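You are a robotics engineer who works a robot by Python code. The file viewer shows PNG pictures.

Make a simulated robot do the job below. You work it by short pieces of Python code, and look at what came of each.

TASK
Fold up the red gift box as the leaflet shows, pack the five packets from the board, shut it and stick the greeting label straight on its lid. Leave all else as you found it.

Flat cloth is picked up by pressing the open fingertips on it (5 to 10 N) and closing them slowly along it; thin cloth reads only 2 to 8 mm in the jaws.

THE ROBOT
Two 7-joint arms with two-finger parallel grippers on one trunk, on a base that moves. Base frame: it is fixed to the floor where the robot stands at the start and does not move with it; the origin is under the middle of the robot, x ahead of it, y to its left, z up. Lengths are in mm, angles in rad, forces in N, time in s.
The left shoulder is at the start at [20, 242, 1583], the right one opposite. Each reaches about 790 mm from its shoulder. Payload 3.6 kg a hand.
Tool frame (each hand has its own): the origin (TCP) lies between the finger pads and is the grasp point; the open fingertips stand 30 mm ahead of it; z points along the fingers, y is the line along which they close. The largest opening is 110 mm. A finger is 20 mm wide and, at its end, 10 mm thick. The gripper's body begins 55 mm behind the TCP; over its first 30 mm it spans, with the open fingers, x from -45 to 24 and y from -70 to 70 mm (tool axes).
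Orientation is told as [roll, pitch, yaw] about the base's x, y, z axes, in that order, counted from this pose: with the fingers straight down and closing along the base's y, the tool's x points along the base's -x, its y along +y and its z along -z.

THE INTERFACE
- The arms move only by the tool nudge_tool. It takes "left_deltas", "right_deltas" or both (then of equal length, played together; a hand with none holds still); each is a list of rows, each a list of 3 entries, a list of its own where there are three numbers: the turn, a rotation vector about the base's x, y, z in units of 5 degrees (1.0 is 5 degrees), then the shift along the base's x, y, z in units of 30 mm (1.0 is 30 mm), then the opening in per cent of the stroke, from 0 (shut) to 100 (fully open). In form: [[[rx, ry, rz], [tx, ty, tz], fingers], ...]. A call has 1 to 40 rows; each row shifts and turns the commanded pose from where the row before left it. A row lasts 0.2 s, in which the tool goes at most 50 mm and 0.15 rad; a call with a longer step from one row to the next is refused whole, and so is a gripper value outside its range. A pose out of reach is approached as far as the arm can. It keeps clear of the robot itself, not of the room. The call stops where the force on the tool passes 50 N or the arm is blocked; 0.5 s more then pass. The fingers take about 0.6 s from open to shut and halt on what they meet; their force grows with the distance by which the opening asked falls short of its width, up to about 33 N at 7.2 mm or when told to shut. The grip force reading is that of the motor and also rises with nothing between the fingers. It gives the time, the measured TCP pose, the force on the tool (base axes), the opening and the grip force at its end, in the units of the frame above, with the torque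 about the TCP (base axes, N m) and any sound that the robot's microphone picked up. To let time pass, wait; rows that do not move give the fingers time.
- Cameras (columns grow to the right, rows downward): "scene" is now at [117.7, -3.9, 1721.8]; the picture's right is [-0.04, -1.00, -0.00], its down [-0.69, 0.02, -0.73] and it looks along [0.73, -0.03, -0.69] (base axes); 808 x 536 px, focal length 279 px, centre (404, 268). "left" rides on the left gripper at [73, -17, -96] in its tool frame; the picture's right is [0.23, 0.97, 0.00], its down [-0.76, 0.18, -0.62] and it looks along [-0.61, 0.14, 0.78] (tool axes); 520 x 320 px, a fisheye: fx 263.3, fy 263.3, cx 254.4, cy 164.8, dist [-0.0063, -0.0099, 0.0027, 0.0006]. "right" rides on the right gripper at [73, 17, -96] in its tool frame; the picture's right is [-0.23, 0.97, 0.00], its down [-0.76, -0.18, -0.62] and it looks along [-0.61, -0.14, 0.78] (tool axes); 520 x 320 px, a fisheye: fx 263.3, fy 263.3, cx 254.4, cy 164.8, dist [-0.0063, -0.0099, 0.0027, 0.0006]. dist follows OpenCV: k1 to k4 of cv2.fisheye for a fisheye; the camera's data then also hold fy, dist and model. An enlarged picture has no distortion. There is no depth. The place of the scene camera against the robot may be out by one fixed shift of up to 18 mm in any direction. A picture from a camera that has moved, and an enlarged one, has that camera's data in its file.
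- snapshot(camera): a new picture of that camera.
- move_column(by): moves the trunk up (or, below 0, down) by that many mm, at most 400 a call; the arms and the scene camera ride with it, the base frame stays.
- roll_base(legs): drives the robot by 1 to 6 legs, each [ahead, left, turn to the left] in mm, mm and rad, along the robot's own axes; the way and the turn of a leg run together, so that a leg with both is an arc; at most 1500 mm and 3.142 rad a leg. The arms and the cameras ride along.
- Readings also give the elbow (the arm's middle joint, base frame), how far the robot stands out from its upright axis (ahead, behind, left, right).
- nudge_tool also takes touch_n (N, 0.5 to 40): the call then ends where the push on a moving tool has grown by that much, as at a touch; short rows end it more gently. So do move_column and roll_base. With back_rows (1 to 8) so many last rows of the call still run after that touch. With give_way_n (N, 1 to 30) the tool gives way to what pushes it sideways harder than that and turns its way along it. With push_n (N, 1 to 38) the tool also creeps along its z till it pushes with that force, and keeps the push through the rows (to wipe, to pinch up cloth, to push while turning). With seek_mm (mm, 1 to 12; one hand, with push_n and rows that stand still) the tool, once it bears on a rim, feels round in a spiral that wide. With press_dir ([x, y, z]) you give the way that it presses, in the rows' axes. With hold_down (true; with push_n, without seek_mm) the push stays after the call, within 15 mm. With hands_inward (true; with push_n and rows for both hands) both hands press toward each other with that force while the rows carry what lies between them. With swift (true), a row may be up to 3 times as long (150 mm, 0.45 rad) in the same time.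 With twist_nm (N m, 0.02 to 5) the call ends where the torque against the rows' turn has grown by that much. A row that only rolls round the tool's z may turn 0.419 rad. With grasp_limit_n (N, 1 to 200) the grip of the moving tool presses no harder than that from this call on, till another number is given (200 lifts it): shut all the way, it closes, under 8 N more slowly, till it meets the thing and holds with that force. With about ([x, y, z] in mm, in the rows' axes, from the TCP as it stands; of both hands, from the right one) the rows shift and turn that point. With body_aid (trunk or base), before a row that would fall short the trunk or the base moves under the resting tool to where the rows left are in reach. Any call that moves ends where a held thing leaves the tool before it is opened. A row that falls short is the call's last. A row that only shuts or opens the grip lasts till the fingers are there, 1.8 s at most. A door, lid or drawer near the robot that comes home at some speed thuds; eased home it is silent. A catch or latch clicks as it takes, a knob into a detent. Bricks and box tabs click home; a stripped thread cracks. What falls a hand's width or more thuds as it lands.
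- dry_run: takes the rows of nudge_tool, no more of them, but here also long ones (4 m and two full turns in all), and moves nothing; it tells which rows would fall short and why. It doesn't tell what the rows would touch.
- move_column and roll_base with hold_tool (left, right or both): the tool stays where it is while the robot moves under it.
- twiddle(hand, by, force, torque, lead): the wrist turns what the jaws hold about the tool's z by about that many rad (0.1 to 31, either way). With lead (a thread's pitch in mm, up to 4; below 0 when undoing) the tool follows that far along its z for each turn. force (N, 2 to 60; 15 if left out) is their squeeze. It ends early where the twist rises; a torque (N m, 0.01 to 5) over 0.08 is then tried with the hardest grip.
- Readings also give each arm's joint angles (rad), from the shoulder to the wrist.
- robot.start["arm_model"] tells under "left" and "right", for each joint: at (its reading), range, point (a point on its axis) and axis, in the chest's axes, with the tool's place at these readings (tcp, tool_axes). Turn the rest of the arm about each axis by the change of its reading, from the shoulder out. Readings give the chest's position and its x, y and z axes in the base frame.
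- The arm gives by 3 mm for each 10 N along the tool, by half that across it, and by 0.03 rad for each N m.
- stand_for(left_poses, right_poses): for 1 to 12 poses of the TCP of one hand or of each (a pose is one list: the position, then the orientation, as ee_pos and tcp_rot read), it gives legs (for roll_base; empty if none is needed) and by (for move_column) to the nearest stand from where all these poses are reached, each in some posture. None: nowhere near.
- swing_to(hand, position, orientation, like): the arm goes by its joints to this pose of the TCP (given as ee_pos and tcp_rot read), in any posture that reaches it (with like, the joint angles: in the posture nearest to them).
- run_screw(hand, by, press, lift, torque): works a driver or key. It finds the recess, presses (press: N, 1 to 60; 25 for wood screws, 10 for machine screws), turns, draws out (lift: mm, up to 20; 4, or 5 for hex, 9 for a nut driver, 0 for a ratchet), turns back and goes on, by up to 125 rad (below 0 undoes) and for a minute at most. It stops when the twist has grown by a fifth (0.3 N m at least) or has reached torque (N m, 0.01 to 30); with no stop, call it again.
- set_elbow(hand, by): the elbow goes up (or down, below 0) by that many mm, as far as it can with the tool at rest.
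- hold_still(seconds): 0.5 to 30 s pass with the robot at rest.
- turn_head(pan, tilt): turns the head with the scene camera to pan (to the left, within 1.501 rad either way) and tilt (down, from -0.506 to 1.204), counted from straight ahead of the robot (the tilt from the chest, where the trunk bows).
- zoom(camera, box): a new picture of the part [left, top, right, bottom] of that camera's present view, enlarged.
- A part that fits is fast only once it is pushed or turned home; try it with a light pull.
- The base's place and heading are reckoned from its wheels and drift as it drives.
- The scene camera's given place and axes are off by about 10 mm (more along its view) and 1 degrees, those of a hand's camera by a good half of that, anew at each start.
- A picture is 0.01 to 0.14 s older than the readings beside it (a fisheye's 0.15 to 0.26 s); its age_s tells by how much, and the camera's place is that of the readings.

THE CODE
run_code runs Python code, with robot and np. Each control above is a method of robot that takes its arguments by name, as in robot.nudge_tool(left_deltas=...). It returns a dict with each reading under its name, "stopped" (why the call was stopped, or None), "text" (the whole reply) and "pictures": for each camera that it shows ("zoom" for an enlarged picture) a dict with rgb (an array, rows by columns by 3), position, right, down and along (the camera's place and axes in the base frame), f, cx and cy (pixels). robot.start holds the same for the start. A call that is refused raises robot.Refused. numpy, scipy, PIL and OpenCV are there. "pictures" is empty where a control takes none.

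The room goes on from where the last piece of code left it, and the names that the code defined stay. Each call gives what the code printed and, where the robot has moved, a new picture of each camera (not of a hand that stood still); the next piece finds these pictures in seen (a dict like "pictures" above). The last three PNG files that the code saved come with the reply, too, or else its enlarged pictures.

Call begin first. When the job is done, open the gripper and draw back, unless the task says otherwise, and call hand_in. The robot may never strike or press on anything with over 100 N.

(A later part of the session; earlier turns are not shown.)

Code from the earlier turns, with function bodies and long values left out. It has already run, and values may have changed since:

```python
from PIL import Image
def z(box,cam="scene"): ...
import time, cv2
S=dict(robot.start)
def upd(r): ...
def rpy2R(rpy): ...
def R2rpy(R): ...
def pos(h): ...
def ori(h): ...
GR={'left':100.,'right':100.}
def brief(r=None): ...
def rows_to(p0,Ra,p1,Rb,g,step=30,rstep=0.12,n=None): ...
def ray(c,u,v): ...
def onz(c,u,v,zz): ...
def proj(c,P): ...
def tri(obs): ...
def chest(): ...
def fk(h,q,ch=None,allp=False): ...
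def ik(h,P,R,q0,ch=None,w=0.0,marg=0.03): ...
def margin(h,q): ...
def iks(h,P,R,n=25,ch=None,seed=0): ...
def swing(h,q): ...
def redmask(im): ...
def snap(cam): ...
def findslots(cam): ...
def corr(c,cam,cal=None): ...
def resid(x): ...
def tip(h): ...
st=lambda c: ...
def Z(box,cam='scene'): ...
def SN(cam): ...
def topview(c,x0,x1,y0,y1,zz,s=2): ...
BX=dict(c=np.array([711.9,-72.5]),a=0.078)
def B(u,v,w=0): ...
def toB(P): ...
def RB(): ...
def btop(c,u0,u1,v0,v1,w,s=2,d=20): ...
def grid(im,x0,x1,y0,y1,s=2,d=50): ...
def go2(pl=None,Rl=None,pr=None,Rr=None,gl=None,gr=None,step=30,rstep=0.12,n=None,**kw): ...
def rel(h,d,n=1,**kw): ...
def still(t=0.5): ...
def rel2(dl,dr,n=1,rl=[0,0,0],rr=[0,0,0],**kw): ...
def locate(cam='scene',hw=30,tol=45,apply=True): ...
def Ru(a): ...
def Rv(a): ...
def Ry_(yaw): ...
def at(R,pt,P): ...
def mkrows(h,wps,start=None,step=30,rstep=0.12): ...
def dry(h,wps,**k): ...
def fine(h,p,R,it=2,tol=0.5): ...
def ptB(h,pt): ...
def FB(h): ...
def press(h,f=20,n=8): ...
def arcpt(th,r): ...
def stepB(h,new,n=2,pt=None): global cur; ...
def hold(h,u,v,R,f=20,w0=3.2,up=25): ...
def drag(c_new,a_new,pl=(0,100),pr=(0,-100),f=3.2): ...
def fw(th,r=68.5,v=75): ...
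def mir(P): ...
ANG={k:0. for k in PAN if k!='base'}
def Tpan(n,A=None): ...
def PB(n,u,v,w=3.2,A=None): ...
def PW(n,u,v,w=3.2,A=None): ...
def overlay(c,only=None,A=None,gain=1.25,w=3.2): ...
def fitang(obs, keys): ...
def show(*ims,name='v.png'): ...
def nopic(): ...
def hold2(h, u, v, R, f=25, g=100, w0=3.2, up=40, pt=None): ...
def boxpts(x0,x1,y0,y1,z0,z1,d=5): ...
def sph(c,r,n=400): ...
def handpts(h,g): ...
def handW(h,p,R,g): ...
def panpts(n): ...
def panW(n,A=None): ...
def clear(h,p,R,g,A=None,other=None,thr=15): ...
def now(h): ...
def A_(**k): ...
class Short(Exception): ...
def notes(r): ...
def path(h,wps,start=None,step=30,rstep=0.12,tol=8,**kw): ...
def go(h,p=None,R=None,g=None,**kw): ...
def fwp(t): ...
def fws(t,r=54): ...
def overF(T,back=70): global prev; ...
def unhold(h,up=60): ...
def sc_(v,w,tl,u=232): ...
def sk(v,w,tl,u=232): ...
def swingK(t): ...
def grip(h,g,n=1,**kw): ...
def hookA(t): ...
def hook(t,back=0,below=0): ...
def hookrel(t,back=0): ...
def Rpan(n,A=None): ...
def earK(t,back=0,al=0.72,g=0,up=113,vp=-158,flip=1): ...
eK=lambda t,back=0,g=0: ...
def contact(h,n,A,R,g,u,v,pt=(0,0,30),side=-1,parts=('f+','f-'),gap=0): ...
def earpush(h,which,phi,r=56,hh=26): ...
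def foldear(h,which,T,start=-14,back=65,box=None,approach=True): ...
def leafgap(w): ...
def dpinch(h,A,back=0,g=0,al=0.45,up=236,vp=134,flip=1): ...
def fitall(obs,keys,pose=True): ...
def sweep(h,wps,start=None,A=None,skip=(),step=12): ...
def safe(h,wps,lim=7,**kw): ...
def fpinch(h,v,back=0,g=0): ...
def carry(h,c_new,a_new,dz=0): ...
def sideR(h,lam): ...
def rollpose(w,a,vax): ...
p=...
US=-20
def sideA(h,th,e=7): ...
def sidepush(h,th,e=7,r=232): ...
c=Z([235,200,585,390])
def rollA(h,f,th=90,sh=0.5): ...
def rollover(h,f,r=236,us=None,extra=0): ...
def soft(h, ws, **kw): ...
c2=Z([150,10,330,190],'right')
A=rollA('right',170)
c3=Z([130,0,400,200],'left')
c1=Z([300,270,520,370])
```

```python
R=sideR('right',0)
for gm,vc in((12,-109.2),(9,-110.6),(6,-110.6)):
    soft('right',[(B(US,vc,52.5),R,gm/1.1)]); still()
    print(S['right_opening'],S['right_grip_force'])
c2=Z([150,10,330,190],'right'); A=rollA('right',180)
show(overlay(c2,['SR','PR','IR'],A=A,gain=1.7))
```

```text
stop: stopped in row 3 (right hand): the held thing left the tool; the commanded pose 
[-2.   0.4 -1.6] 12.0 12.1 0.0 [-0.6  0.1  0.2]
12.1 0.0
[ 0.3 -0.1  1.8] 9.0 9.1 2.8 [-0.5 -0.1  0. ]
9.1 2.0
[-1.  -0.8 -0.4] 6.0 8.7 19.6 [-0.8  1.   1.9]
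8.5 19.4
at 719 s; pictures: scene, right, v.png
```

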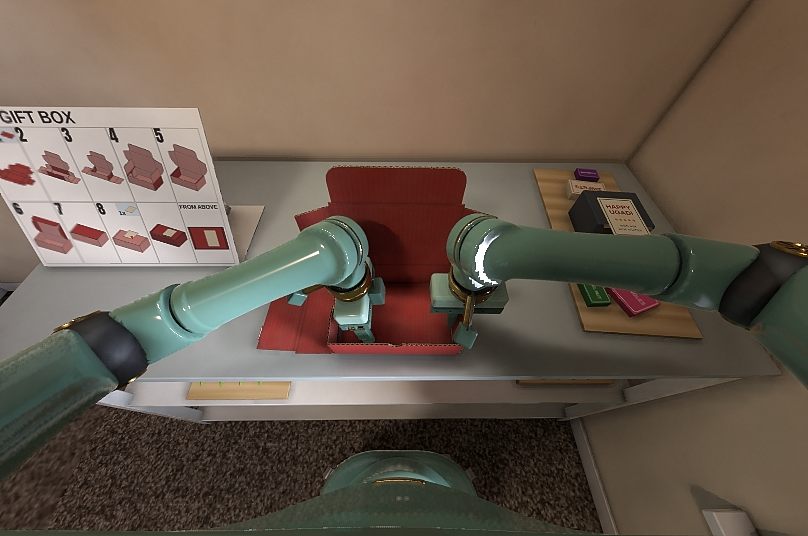

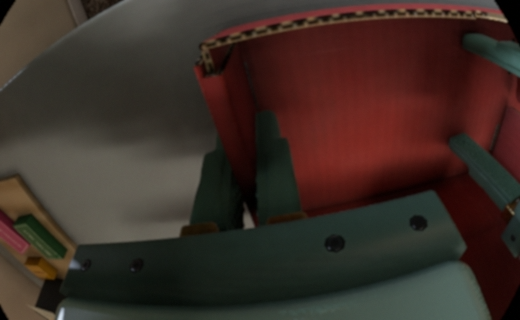

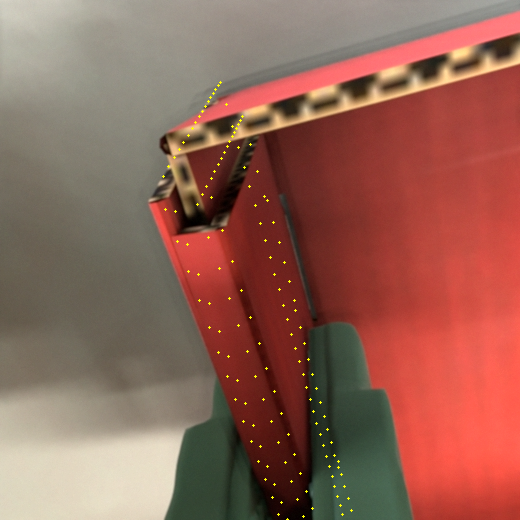

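```python
print({k:v for k,v in S.items() if not any(k.startswith(p) for p in('left','right','text','arm_model','chest'))})
_upd=upd
def upd(r):
    _upd(r)
    for k in r:
        if 'sound' in k or 'hear' in k: print('SOUND',r[k])
    return r
grip('right',14,2); still(); print(S['right_opening'],S['right_grip_force'])
grip('right',28,2); still(); print(S['right_opening'],S['right_grip_force'])
c2=Z([150,10,330,190],'right'); show(np.clip(c2['rgb']*1.7,0,255).astype(np.uint8))
```

```text
{'stopped': None, 'clock': 719.3, 'trunk travel left (down, up)': [-291.0, 472.0], 'robot x, y, heading': [166.2, -21.2, 0.037], 'stands out': [455.0, 321.0, 418.0, 442.0], 'head pan, tilt': [0.0, 0.948], 'pictures': {'scene': {'position': array([ 117.7,   -3.9, 1721.8]), 'right': array([-3.510e-02, -9.994e-01, -1.000e-04]), 'down': array([-0.6855,  0.0241, -0.7277]), 'along': array([ 0.7272, -0.0255, -0.6859]), 'f': 279.0, 'cx': 404.0, 'cy': 268.0, 'age_s': 0.061, 'rgb': array([[[136, 105,  82],
        [138, 107,  82],
        [138, 108,  82],
        ...,
        [109,  85,  65],
        [110,  85,  66],
        [110,  85,  65]],

       [[137, 107,  83],
        [137, 108,  81],
        [140, 110,  83],
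        ...,
        [109,  84,  64],
        [110,  85,  65],
        [110,  85,  65]],

       [[138, 109,  83],
        [138, 109,  82],
        [140, 110,  84],
        ...,
        [109,  85,  65],
        [110,  85,  65],
        [109,  84,  64]],

       ...,

       [[172, 149, 125],
        [173, 150, 127],
        [171, 150, 127],
        ...,
        [212, 220, 237],
        [212, 220, 236],
        [213, 221, 236]],

       [[174, 150, 128],
        [174, 151, 128],
        [172, 151, 128],
        ...,
        [213, 221, 238],
        [212, 220, 237],
        [213, 221, 237]],

       [[174, 151, 129],
        [173, 151, 129],
        [171, 151, 127],
        ...,
        [212, 221, 237],
        [212, 221, 237],
        [212, 220, 237]]], shape=(536, 808, 3), dtype=uint8)}, 'right': {'position': array([ 300.4, -276.7, 1192.6]), 'right': array([2.279e-01, 9.737e-01, 3.000e-04]), 'down': array([ 0.7614, -0.1784,  0.6233]), 'along': array([ 0.6069, -0.1418, -0.7821]), 'f': 263.3, 'cx': 254.4, 'cy': 164.8, 'fy': 263.3, 'dist': array([-0.0063, -0.0099,  0.0027,  0.0006]), 'model': 'fisheye', 'age_s': 0.235, 'rgb': array([[[0, 0, 0],
        [1, 0, 0],
        [0, 0, 0],
        ...,
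        [0, 0, 0],
        [0, 1, 0],
        [0, 1, 0]],

       [[1, 1, 0],
        [1, 0, 0],
        [0, 0, 0],
        ...,
        [0, 0, 0],
        [1, 1, 1],
        [0, 0, 0]],

       [[1, 0, 0],
        [0, 0, 0],
        [1, 1, 0],
        ...,
        [0, 0, 0],
        [0, 0, 0],
        [1, 1, 2]],

       ...,

       [[1, 0, 0],
        [0, 0, 0],
        [0, 0, 0],
        ...,
        [0, 1, 1],
        [0, 0, 0],
        [0, 1, 0]],

       [[0, 0, 0],
        [0, 0, 0],
        [0, 0, 0],
        ...,
        [0, 0, 0],
        [0, 0, 0],
        [1, 2, 1]],

       [[0, 0, 0],
        [0, 0, 0],
        [0, 0, 0],
        ...,
        [0, 0, 0],
        [0, 1, 0],
        [0, 1, 0]]], shape=(320, 520, 3), dtype=uint8)}, 'left': {'position': array([ 2.7630e+02, -1.0000e+00,  1.2026e+03]), 'right': array([-2.284e-01,  9.736e-01, -4.000e-04]), 'down': array([0.7617, 0.1789, 0.6227]), 'along': array([ 0.6063,  0.1418, -0.7824]), 'f': 263.3, 'cx': 254.4, 'cy': 164.8, 'fy': 263.3, 'dist': array([-0.0063, -0.0099,  0.0027,  0.0006]), 'model': 'fisheye', 'age_s': 0.197, 'rgb': array([[[0, 0, 0],
        [0, 0, 0],
        [0, 1, 0],
        ...,
        [1, 0, 0],
        [1, 0, 0],
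        [0, 0, 1]],

       [[0, 0, 0],
        [0, 0, 0],
        [0, 1, 0],
        ...,
        [1, 0, 0],
        [0, 0, 0],
        [1, 1, 1]],

       [[0, 1, 1],
        [0, 0, 0],
        [0, 0, 0],
        ...,
        [0, 0, 0],
        [0, 0, 1],
        [0, 0, 0]],

       ...,

       [[0, 0, 0],
        [0, 0, 0],
        [0, 0, 0],
        ...,
        [0, 0, 0],
        [0, 0, 0],
        [0, 1, 0]],

       [[0, 0, 0],
        [1, 2, 1],
        [0, 1, 0],
        ...,
        [0, 0, 1],
        [0, 0, 0],
        [1, 1, 0]],

       [[1, 2, 0],
        [1, 1, 0],
        [0, 0, 0],
        ...,
        [0, 0, 0],
        [0, 0, 0],
        [0, 1, 0]]], shape=(320, 520, 3), dtype=uint8)}}, 'stopped in row 6 (left hand)': "the force on the tool changed by as much as was asked; the commanded pose now lies on the row's line, as far along as the tool got", 'stopped in row 3 (left hand)': 'the force on the tool passed its limit at 70 N (the readings are from after the stop); the commanded pose is now the measured one', 'stopped in row 7 (left hand)': "the force on the tool changed by as much as was asked; the commanded pose now lies on the row's line, as far along as the tool got", 'stopped in row 7 (right hand)': "the force on the tool changed by as much as was asked; the commanded pose now lies on the row's line, as far along as the tool got", 'stopped in row 5 (right hand)': "the force on the tool changed by as much as was asked; the commanded pose now lies on the row's line, as far along as the tool got", 'stopped in row 9 (left hand)': "the force on the tool changed by as much as was asked; the commanded pose now lies on the row's line, as far along as the tool got", 'stops so far': '2, the hardest at 70 N', 'stopped in row 8 (right hand)': 'the force on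 the tool passed its limit at 68 N (the readings are from after the stop); the commanded pose is now the measured one', 'stopped in row 6 (right hand)': "the force on the tool changed by as much as was asked; the commanded pose now lies on the row's line, as far along as the tool got", 'stopped in row 5 (left hand)': "the force on the tool changed by as much as was asked; the commanded pose now lies on the row's line, as far along as the tool got", 'stopped in row 10 (right hand)': 'the held thing left the tool; the commanded pose is now the measured one', 'stopped in row 3 (right hand)': 'the held thing left the tool; the commanded pose is now the measured one'}
16.1 0.7
31.0 0.9
at 722 s; pictures: scene, right, v.png
```

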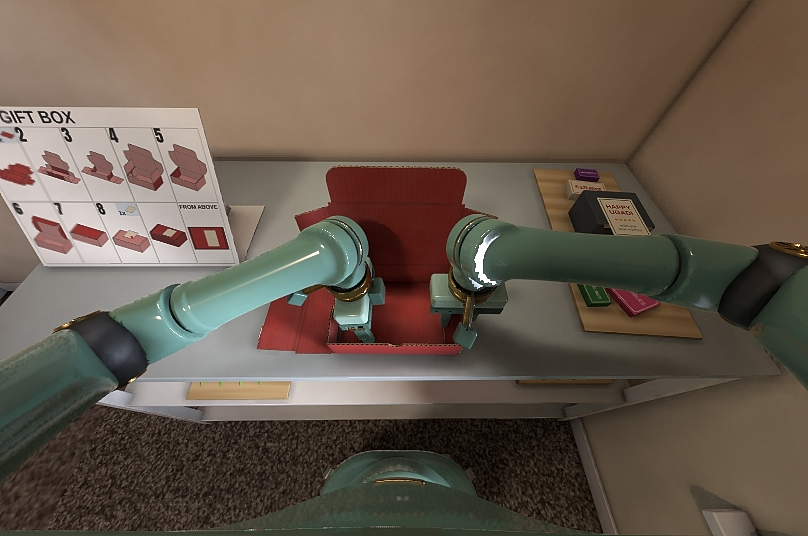

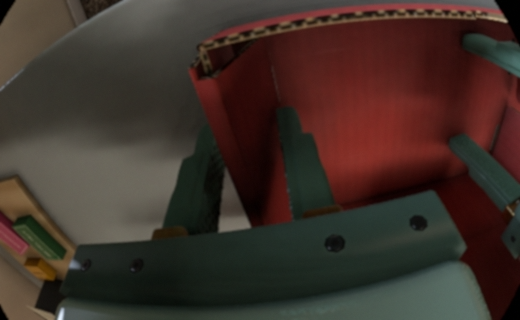

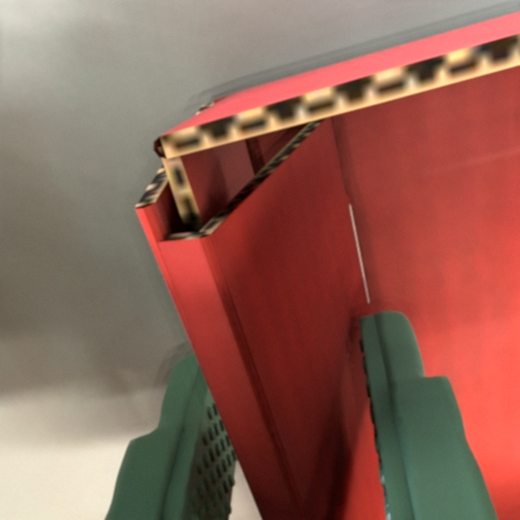

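```python
S.pop('pictures',None)
R=sideR('right',0)
soft('right',[(B(-8,-109,52),R,18/1.1)])
soft('right',[(B(-5,-110.5,44),R,12/1.1)])
soft('right',[(B(-5,-110.6,44),R,7/1.1)]); still()
r=grip('right',0,2); still(); print(S['right_opening'],S['right_grip_force'],FB('right'))
c1=Z([150,10,330,190],'right')
for i in range(3):
    r=rel('right',[0,0,-1.2],1); notes(r); still(); print(toB(pos('right')).round(1),FB('right'))
    if FB('right')[2]>12: break
c2=Z([150,10,330,190],'right'); show(*[np.clip(c['rgb']*1.7,0,255).astype(np.uint8) for c in(c1,c2)])
```

```text
[ 2.1 -0.2  0.6] 18.0 18.6 1.6 [-0.6  0.1  0.1]
[-1.5  1.4 -0.5] 12.0 9.4 22.0 [-1.  -0.3  0.1]
[ 0.5 -0.4 -0.6] 7.0 9.0 20.1 [-0.4  1.1 -0.8]
9.0 20.3 [-1.4  1.   1.2]
[  -5.  -111.4   42.3] [-1.3 -0.6  0.7]
[  -4.9 -111.4   42.3] [-1.9 -1.4  3.2]
[  -4.9 -111.4   42.3] [ 0.6 -1.4  9. ]
at 730 s; pictures: scene, right, v.png
```

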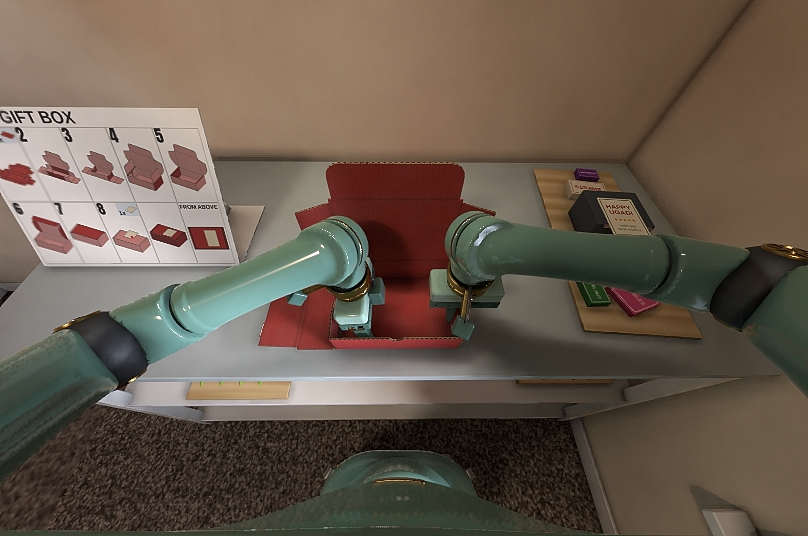

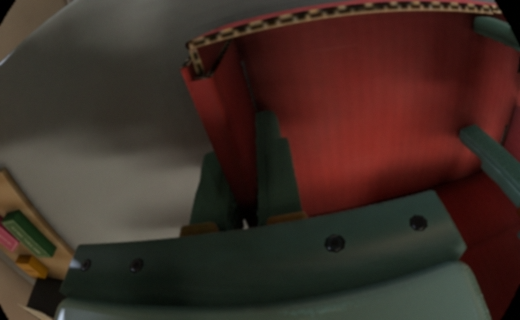

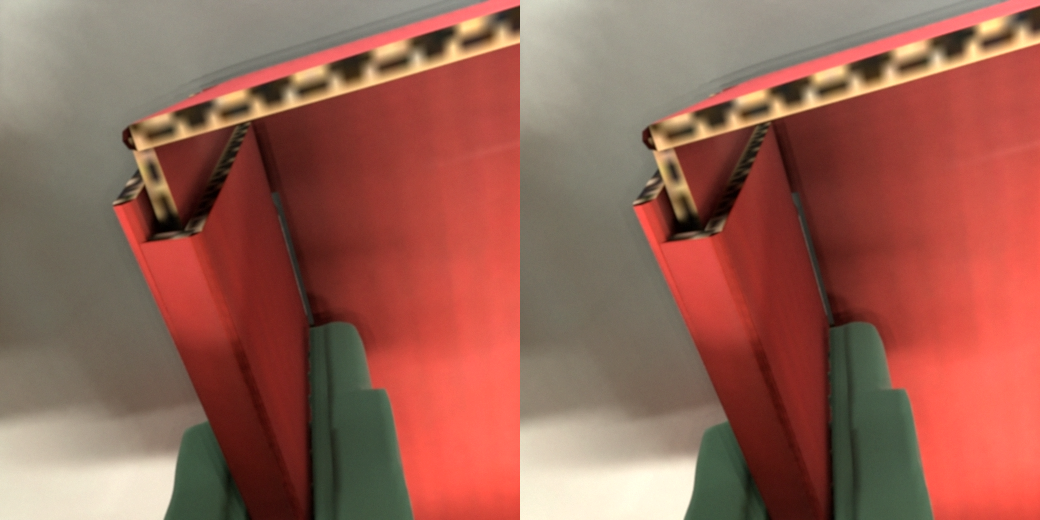

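```python
print(r['text'][-600:])
BX['c']=BX['c']+RB()[:2,0]*12
grip('left',45,2)
go('left',pos('left')+RB()@[12,0,0],step=6)
go('left',pos('left')+[0,0,60],step=15)
Rl=Ru(-0.55)@Ry_(-np.pi/2)
ANG.update(SR=90,PR=90,IR=90,F=88)
wl=(at(Rl,[0,0,30],B(-8,10,70)),Rl,100)
print(clear('left',*wl,other=now('right'),thr=20))
safe('left',[wl],step=12); still()
cl=SN('left'); p=proj(cl,B(0,-107,3)); print(p)
c=Z([int(p[0])-70,int(p[1])-50,int(p[0])+70,int(p[1])+50],'left'); show(overlay(c,['base'],gain=1.6))
```

```text
ght_force: [0.0, -1.0, 9.3]
right_moment: [0.1, 0.11, 0.37]
right_opening: 9.0
right_grip_force: 20.0
right_joint angles: [1.227, 0.543, -1.524, 1.929, 1.674, -1.841, 1.965]
right_elbow: [503.8, -381.2, 1041.7]
right joints allow a turn about the tool's z of: [1.047, -4.887]
trunk travel left (down, up): [-291.0, 472.0]
robot x, y, heading: [166.2, -21.2, 0.037]
stands out: [458.0, 321.0, 418.0, 437.0]
chest position: [221.4, -21.1, 1178.0]
chest axes: [[0.987, 0.0384, -0.156], [-0.0389, 0.9992, 0.0001], [0.1559, 0.006, 0.9878]]
head pan, tilt: [0.0, 0.948]
stops so far: 2, the hardest at 70 N
f+/K:16 f+/lid:12 f+/OTHER:52 f-/F:4 f-/OTHER:53 body/lid:16
Traceback (most recent call last):
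  File "code108", line 11, in <module>
    safe('left',[wl],step=12); still()
    ~~~~^^^^^^^^^^^^^^^^^^^^^
  File "code92", line 20, in safe
    if wv[0]<lim: raise Short(f'clearance {wv}')
                  ^^^^^^^^^^^^^^^^^^^^^^^^^^^^^^
Short: clearance (np.float64(3.7), 'f-/F s=1.00')
at 733 s; pictures: scene, left
```

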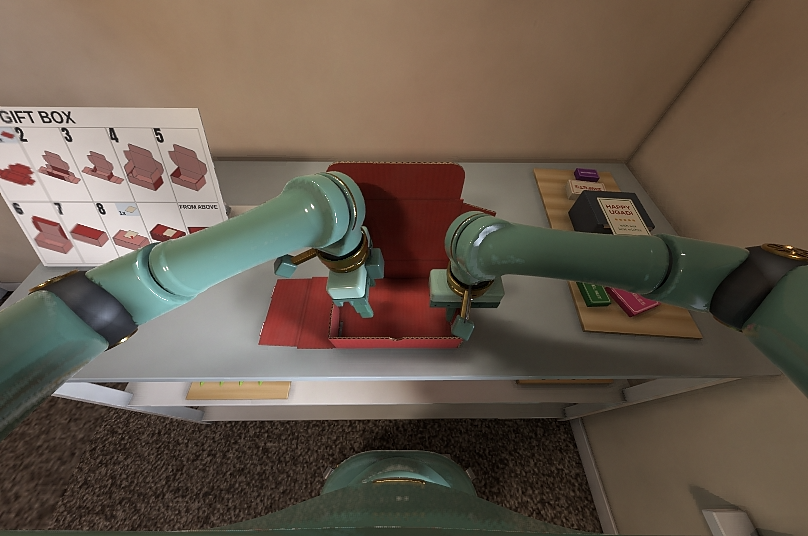

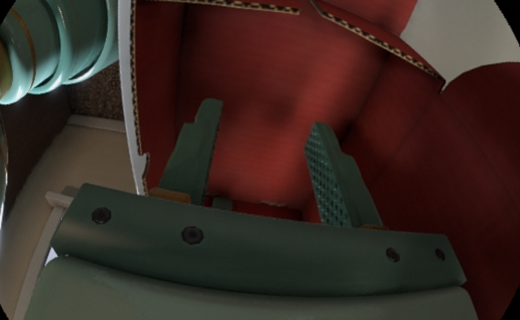

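```python
wl=(at(Rl,[0,0,30],B(-8,15,82)),Rl,85)
safe('left',[wl],step=12); still(); print(FB('right'),S['right_moment'])
cl=SN('left'); p=proj(cl,B(0,-107,3)); print(p)
c=Z([int(p[0])-65,int(p[1])-65,int(p[0])+65,int(p[1])+65],'left'); show(cv2.resize(overlay(c,['base'],gain=2.0)[::-1,::-1],(1040,1040)))
```

```text
[-0.2 -1.6  8.4] [0.09, 0.03, 0.23]
[254.39931894 115.70020364]
at 735 s; pictures: scene, left, v.png
```

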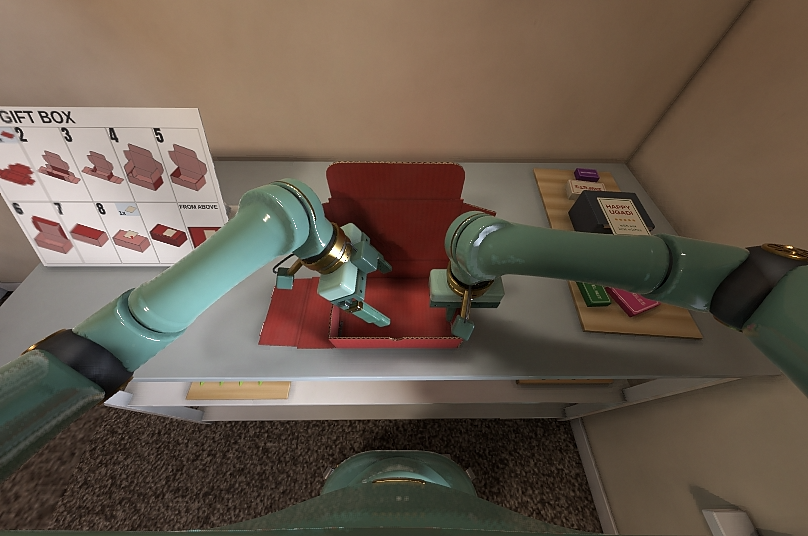

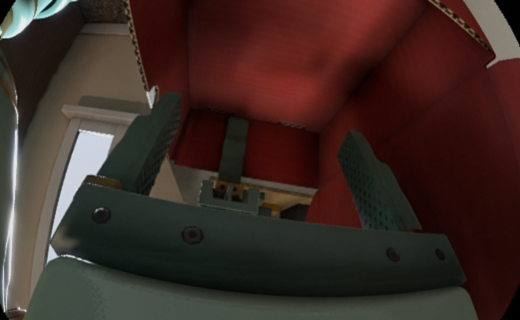

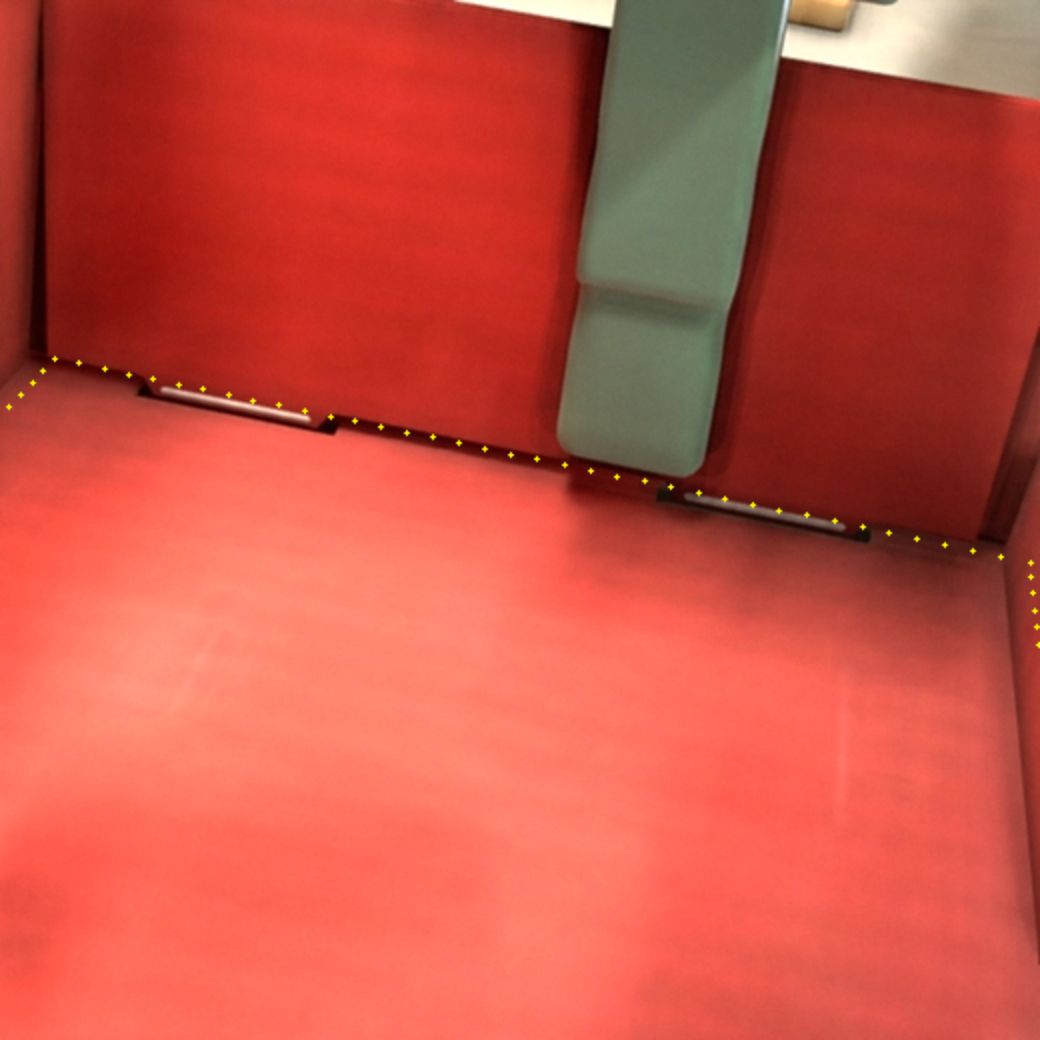

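```python
def tabview(): 
    c=Z([195,85,315,145],'left'); return np.clip(c['rgb']*2.0,0,255).astype(np.uint8)[::-1,::-1][150:380]
ims=[tabview()]
for i in range(4):
    r=rel('right',[0,0,-1.5],1); notes(r); notes(still()); print(toB(pos('right')).round(1),FB('right'),S['right_opening'],S['right_grip_force'])
    ims.append(tabview())
    if FB('right')[2]>24: break
Image.fromarray(cv2.resize(np.vstack([ims[0],ims[-1]]),None,fx=2,fy=2)).save('v.png')
```

```text
[ -17.  -111.3   42.3] [-0.4 -1.8 10.6] 9.0 19.9
[ -17.  -111.3   42.3] [-1.1 -1.9 13.8] 9.0 19.6
[ -17.  -111.2   42.3] [-1.1 -3.9 19.3] 9.0 19.7
[ -16.9 -111.2   42.3] [-5.4 -4.4 20.7] 9.0 19.7
at 738 s; pictures: scene, v.png
```

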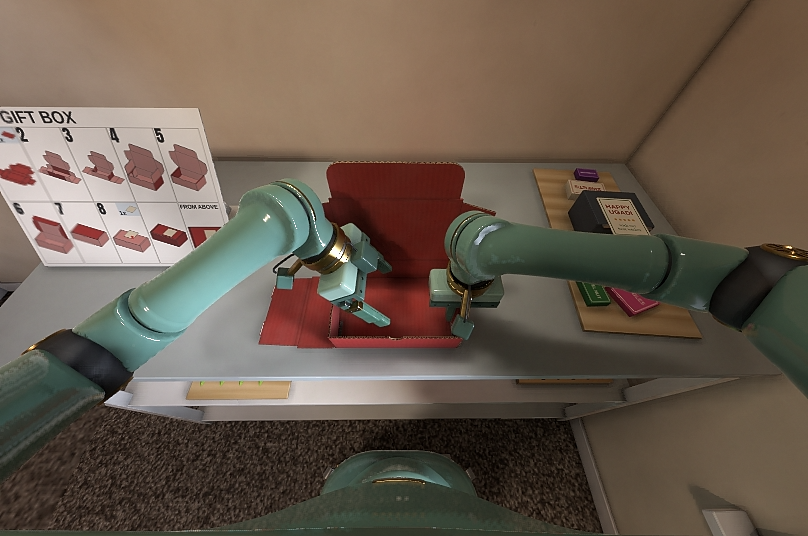

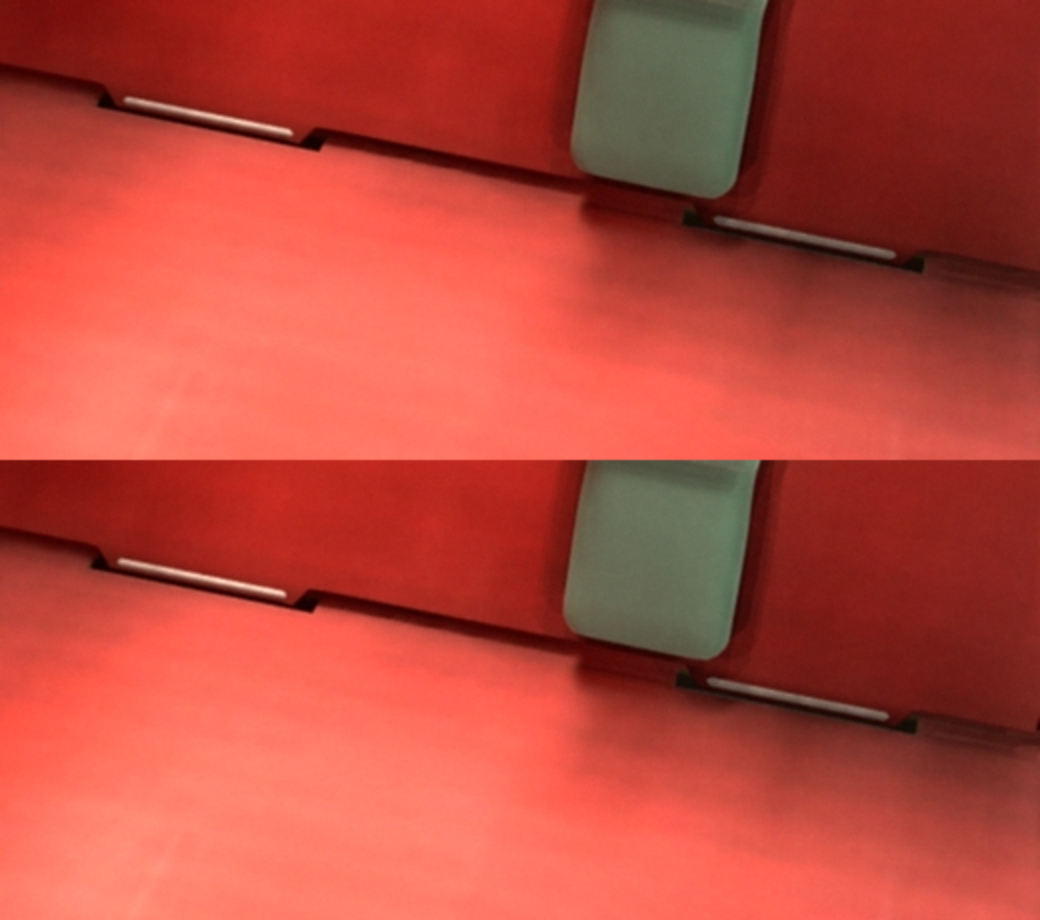

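```python
rel('right',[0,0,6.5],2); still(); print(FB('right'),toB(pos('right')))
# refine the hand model: the -45 block is only the middle part
def handpts(h,g):
    o=g*0.55; sg=-1 if h=='left' else 1; P={}
    P['f+']=np.vstack([boxpts(-10,10,o,o+10,10,30,3),boxpts(-10,10,o,o+16,-55,10,3)]); P['f-']=P['f+']*[1,-1,1]
    P['body']=np.vstack([boxpts(-24,24,-70,70,-85,-55,4),boxpts(-26,26,-68,68,-125,-85,6),boxpts(-47,-24,-24,24,-112,-55,5)])
    P['cam']=np.vstack([boxpts(60,102,sg*17-22,sg*17+22,-128,-84,7),boxpts(24,75,sg*12-10,sg*12+10,-140,-115,7)])
    P['wrist']=np.vstack([sph([0,0,-150],47),sph([0,0,-195],63)])
    return P
PIT=0.6
def palmpose(h,gm,vc=110.6,dz=0,ue=-12,pit=PIT):
    s=1 if h=='left' else -1; R=Rv(-pit)@Ry_(0)
    return (at(R,[24,0,-55],B(ue,s*vc,71.4+dz)),R,gm/1.1)
for ue in(-20,-12,0):
    w=palmpose('right',10,ue=ue); print(ue,toB(w[0]).round(),ptB('right',[0,0,0]),clear('right',*w,thr=25))
w=palmpose('right',10,ue=-5); print(toB(at(w[1],[-10,0,-30],w[0])),at(w[1],[0,0,190],w[0]))
dry('right',[palmpose('right',40,dz=25,ue=-5),w])
```

```text
[ 0.9 -0.3  4.9] [ -16.54273504 -111.00713292   42.3       ]
-20 [  31. -111.   40.] [ -16.5 -111.    42.3] f+/base:6 f+/K:18 f+/eFR:13 f+/eKR:-1 f+/SR:6 f+/PR:0 f+/IR:0 f+/table:9 f-/base:6 f-/K:19 f-/eFR:10 f-/eKR:6 f-/SR:1 f-/PR:1 f-/IR:7 f-/table:9 body/eFR:8 body/SR:0 body/PR:0 body/IR:0 cam/F:-0 cam/eFR:0 cam/SR:1 cam/PR:0 cam/IR:0
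-12 [  39. -111.   40.] [ -16.5 -111.    42.3] f+/base:6 f+/K:10 f+/eFR:19 f+/eKR:-1 f+/SR:6 f+/PR:0 f+/IR:0 f+/table:9 f-/base:6 f-/K:12 f-/eFR:17 f-/eKR:5 f-/SR:1 f-/PR:1 f-/IR:7 f-/table:9 body/eFR:12 body/eKR:24 body/SR:0 body/PR:0 body/IR:0 cam/F:-0 cam/eFR:0 cam/SR:1 cam/PR:-0 cam/IR:-1
0 [  51. -111.   40.] [ -16.5 -111.    42.3] f+/base:6 f+/K:-1 f+/eKR:-1 f+/SR:6 f+/PR:0 f+/IR:0 f+/table:9 f-/base:6 f-/K:4 f-/eKR:4 f-/SR:1 f-/PR:1 f-/IR:7 f-/table:9 body/lid:18 body/eFR:16 body/eKR:18 body/SR:0 body/PR:0 body/IR:0 body/DR:18 cam/F:0 cam/eFR:0 cam/SR:1 cam/PR:-0 cam/IR:-1
[  54.54930885 -110.6           9.15146736] [ 528.04367088 -108.48775187  975.87172737]
every row is in reach
at 739 s; pictures: scene
```

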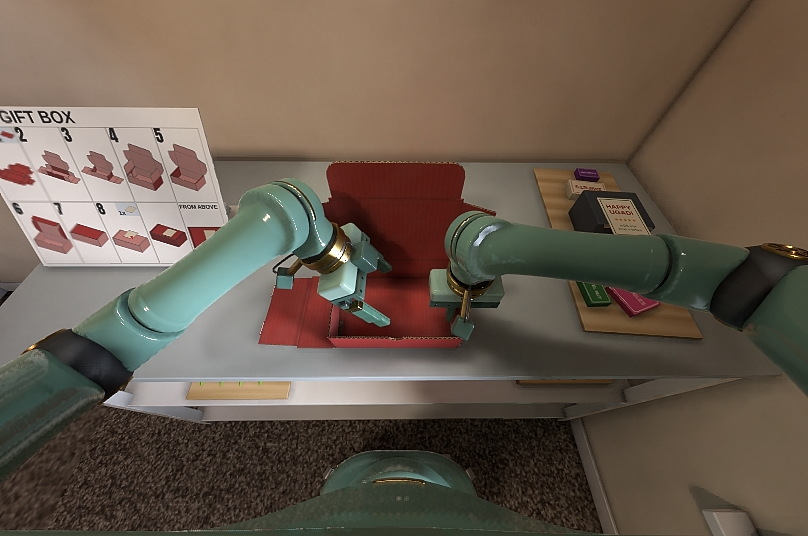

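```python
safe('left',[(at(Rl,[0,0,30],B(-8,70,95)),Rl,85)],step=15)
R=sideR('right',0)
soft('right',[(B(-17,-108,44),R,16/1.1),(B(-17,-101,48),R,30/1.1),(B(-17,-93,56),R,50/1.1),(B(-17,-90,64),R,70/1.1),(B(-17,-98,70),R,100/1.1)])
c1=Z([130,0,400,200],'right')
go('right',B(-17,-104,140),step=10); still()
go('right',B(-17,-230,170),step=20)
c=Z([380,230,530,370]); c3=Z([150,40,350,200],'left')
show(np.clip(c1['rgb']*1.7,0,255).astype(np.uint8),overlay(c,['base','F']),np.clip(c3['rgb']*1.7,0,255).astype(np.uint8))
```

```text
[-0.  -1.4 -2.9] 16.0 16.1 0.6 [-0.4  0.4  0.1]
[-1.7  0.9  1.8] 30.0 30.3 0.4 [ 0.1  0.3 -0.3]
[ 0.6  0.2 -0.8] 50.0 50.2 0.5 [ 0.9 -0.6 -0.3]
[1.1 0.3 0.3] 70.0 70.2 0.1 [-0.4  0.2  0.2]
[-0.6 -0.1 -1.3] 100.0 100.2 0.2 [ 0.5  0.3 -0.2]
at 751 s; pictures: scene, right, left, v.png
```

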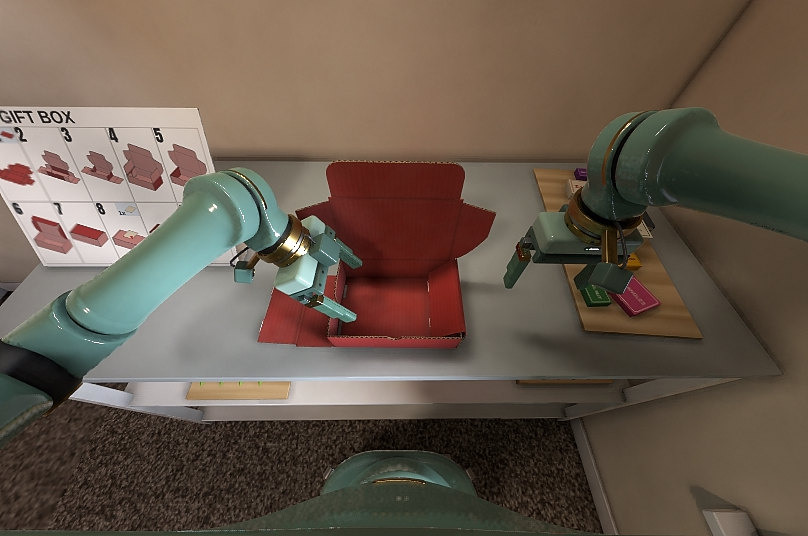

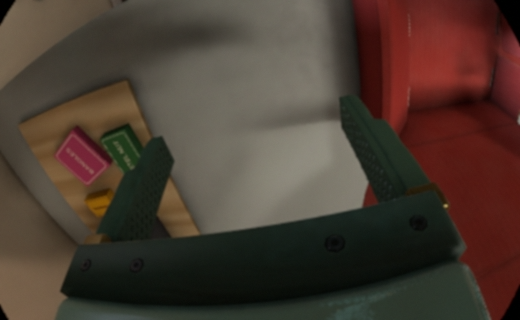

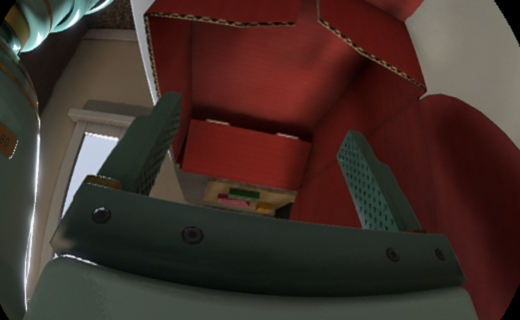

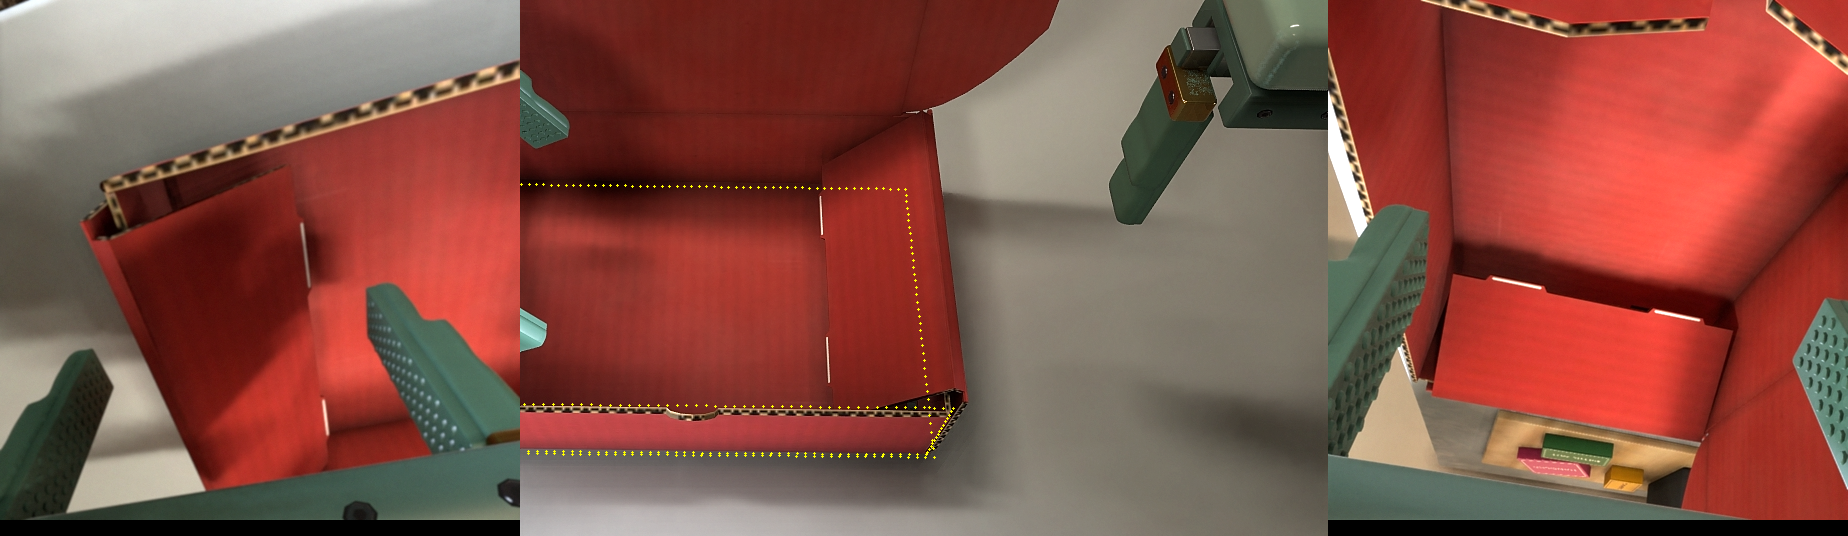

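```python
fitall([(c1,'SR',(-77,-181.7,0),(82,222)),(c1,'IR',(-70.3,-253.3,0),(290,170)),(c,'IR',(71,-253.3,0),(302,161)),(c3,'IR',(-70.3,-253.3,0),(127,275)),(c3,'IR',(71,-253.3,0),(404,330)),(c1,'F',(-143.5,-110),(107,190)),(c,'K',(144.5,-110),(408,111)),(c,'F',(-143.5,11),(146,409))],['SR','PR','IR','F','K'],pose=False)
# camera in front of the right front corner, looking along +u and a bit down
Rc=Rv(-0.35)@Ry_(0)
def campose(h,target,R,dist,off=-0.3):
    sg=-1 if h=='left' else 1
    al=np.array([-0.61,-sg*0.14,0.78]); dn=np.array([-0.76,-sg*0.18,-0.62]); d=al+off*dn; d/=np.linalg.norm(d)
    return np.array(target)-R@d*dist-R@np.array([73,sg*17,-96])
pc=campose('right',B(-74,-114,71),Rc,135,0.0)
print(toB(pc).round(),clear('right',pc,Rc,100,thr=20))
```

```text
box [585.    4.5] 0.04 {'SR': 88.7, 'PR': -116.0, 'IR': 241.5, 'F': 86.0, 'K': 85.6} [3.6 3.4 3.6 5.7 3.7 1.5 5.3 1.9]
[ -86. -112.   77.] f+/F:-1 f+/IR:19
at 751 s; pictures: none, as the robot has not moved
```

```python
ANG.update(SR=87,PR=65,IR=70,F=87,K=89)
Rc=Rv(-0.6)@Ry_(0)
for dist,off in((175,-0.25),(160,-0.35),(190,-0.2)):
    pc=campose('right',B(-74,-114,71),Rc,dist,off); print(toB(pc).round(),at(Rc,[0,0,190],pc).round(),clear('right',pc,Rc,100,thr=30,other=now('left')))
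Rc=Rv(-0.3)@Ry_(0); pc=campose('right',B(-74,-114,71),Rc,150,-0.35); print(toB(pc).round(),at(Rc,[0,0,190],pc).round(),clear('right',pc,Rc,100,thr=30,other=now('left')))
dry('right',[(pc,Rc)])
```

```text
[-108. -115.  124.] [ 374. -119. 1060.] f+/F:30
[ -88. -119.  128.] [ 395. -123. 1064.] f+/F:27
[-125. -112.  124.] [ 357. -116. 1060.] 
[ -64. -120.  122.] [ 469. -120. 1083.] f+/F:24
every row is in reach
at 751 s; pictures: scene
```

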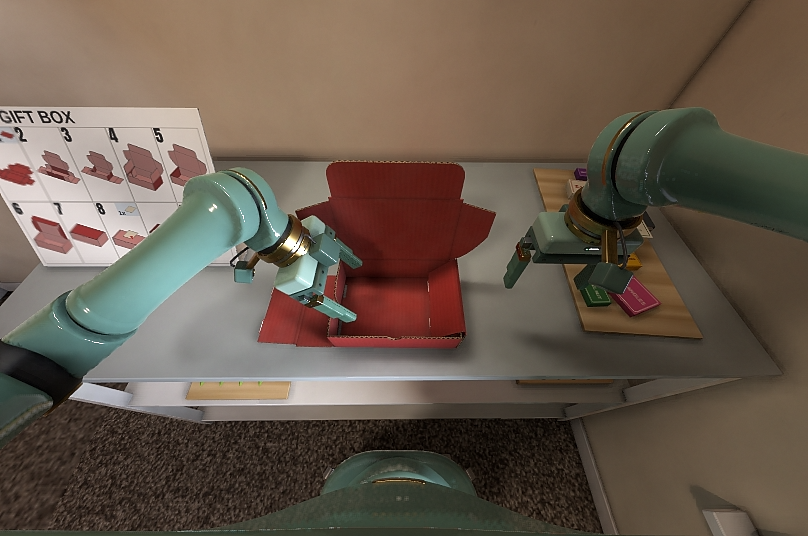

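```python
safe('right',[(pc,Rc,100)],step=20); still()
cr=SN('right'); p=proj(cr,B(-74,-112,68)); 
cz=Z([int(p[0])-30,int(p[1])-30,int(p[0])+30,int(p[1])+30],'right')
cw=Z([int(p[0])-60,int(p[1])-70,int(p[0])+110,int(p[1])+100],'right')
show(np.clip(cz['rgb']*1.8,0,255).astype(np.uint8),overlay(cz,['SR','PR','IR','F'],gain=1.8,w=0),overlay(cw,['SR','PR','IR','F'],gain=1.8,w=0))
```

```text
at 753 s; pictures: scene, right, v.png
```

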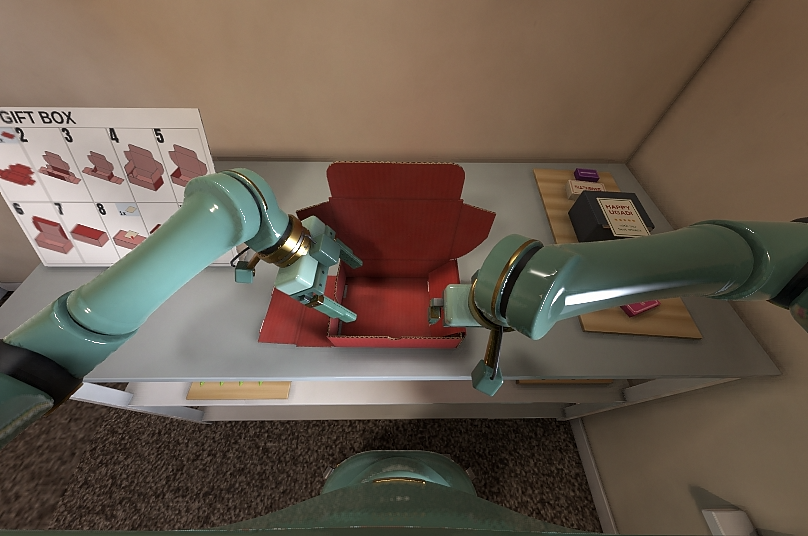

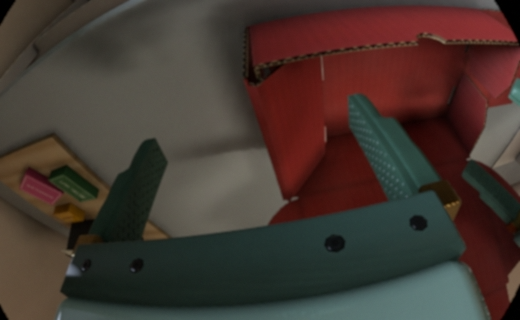

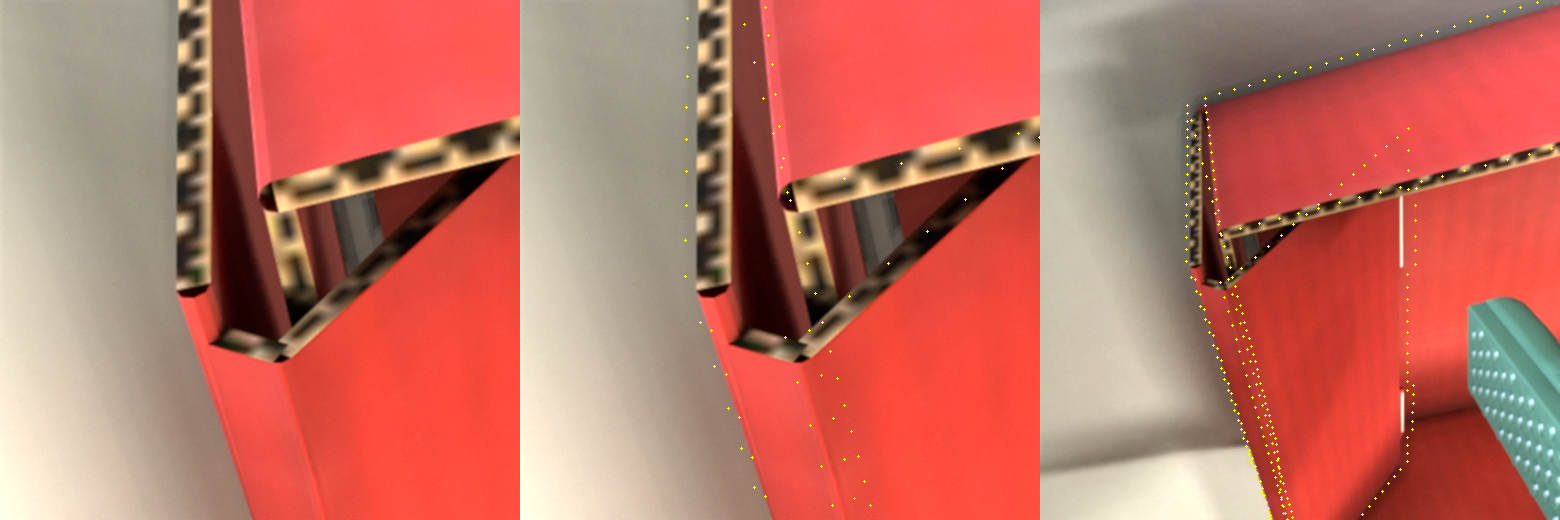

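```python
def onu(c,u_,px,py):
    o,d=ray(c,px,py); n=RB()[:,0]; return toB(o+d*((B(u_,0,0)-o)@n)/(d@n))
pa=onu(cz,-73,216,338); pb=onu(cz,-73,281,353); pc_=onu(cz,-71.3,490,170); po=onu(cz,-77,193,289); po2=onu(cz,-77,195,10)
print(pa.round(1),pb.round(1),pc_.round(1),po.round(1),po2.round(1))
ang=lambda a,b: np.degrees(np.arctan2(b[2]-a[2],-(b[1]-a[1])))%360
print(ang(po2,po),ang(pa,pb),ang(pb,pc_),np.linalg.norm(pb-pa))
nopic()
```

```text
[ -73.  -116.    72.7] [ -73.  -111.4   76.2] [-71.3 -93.8  58.5] [ -77.  -116.7   71.9] [ -77.  -114.5   35.5]
86.55139136176356 143.44646031656447 225.05611392276433 5.780608922288908
at 753 s; pictures: none, as the robot has not moved
```

```python
ANG.update(SR=86.5,PR=57,IR=82)
UT=42
def rollP(h,f,extra=0,dz=0,r=236,pit=0.6,th=90,lam=0):
    s=1 if h=='left' else -1; n='L' if s>0 else 'R'; A=rollA(h,f,th,0.42)
    R=Rv(-pit)@Ru(-s*lam)@Ry_(np.pi)
    P=PB('I'+n,UT,s*r,0,A); gm=(115.3+extra-abs(P[1]))/np.cos(lam)
    return (at(R,[-10,s*gm/2,30],B(*P))+[0,0,dz],R,float(gm/1.1)),A
w0=rollP('right',136,extra=9,dz=8,th=86.5)[0]
print(toB(w0[0]).round(),w0[2],clear('right',*w0,other=now('left'),thr=15))
for f in(140,150,165,180):
    w,A=rollP('right',f); print(f,toB(w[0]).round(),round(w[2]*1.1,1),clear('right',*w,A=A,other=now('left'),thr=15))
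safe('right',[(B(-40,-200,170),Ry_(0),60)])
safe('right',[(B(-25,-210,170),Ry_(np.pi/2),60),(B(-25,-210,170),Ry_(np.pi*0.99),60)])
dry('right',[(w0[0]+[0,0,70],w0[1]),w0,rollP('right',180)[0]])
```

```text
[  33. -100.   80.] 43.786651820647734 f+/eKR:14 f+/SR:5 f+/PR:5 f+/IR:10 f-/IR:8
140 [ 33. -96.  67.] 39.2 f+/eKR:5 f+/SR:0 f+/PR:0 f+/IR:5 f-/IR:0 body/SR:15 body/PR:12 body/IR:12
150 [ 33. -99.  62.] 32.7 f+/eKR:5 f+/SR:0 f+/PR:0 f+/IR:6 f-/IR:0 body/eFR:13 body/SR:10 body/PR:7 body/IR:7 cam/lid:15 cam/DR:15
165 [  33. -105.   56.] 21.5 f+/eKR:5 f+/SR:0 f+/PR:0 f+/IR:6 f-/eKR:10 f-/PR:12 f-/IR:0 body/eFR:7 body/SR:4 body/PR:2 body/IR:2 cam/lid:14 cam/DR:14
180 [  33. -111.   54.] 9.3 f+/eKR:5 f+/SR:0 f+/PR:0 f+/IR:6 f-/eKR:-1 f-/SR:6 f-/PR:0 f-/IR:0 body/eFR:4 body/SR:1 body/PR:-0 body/IR:-0 cam/lid:14 cam/DR:14
every row is in reach
at 760 s; pictures: scene, right
```

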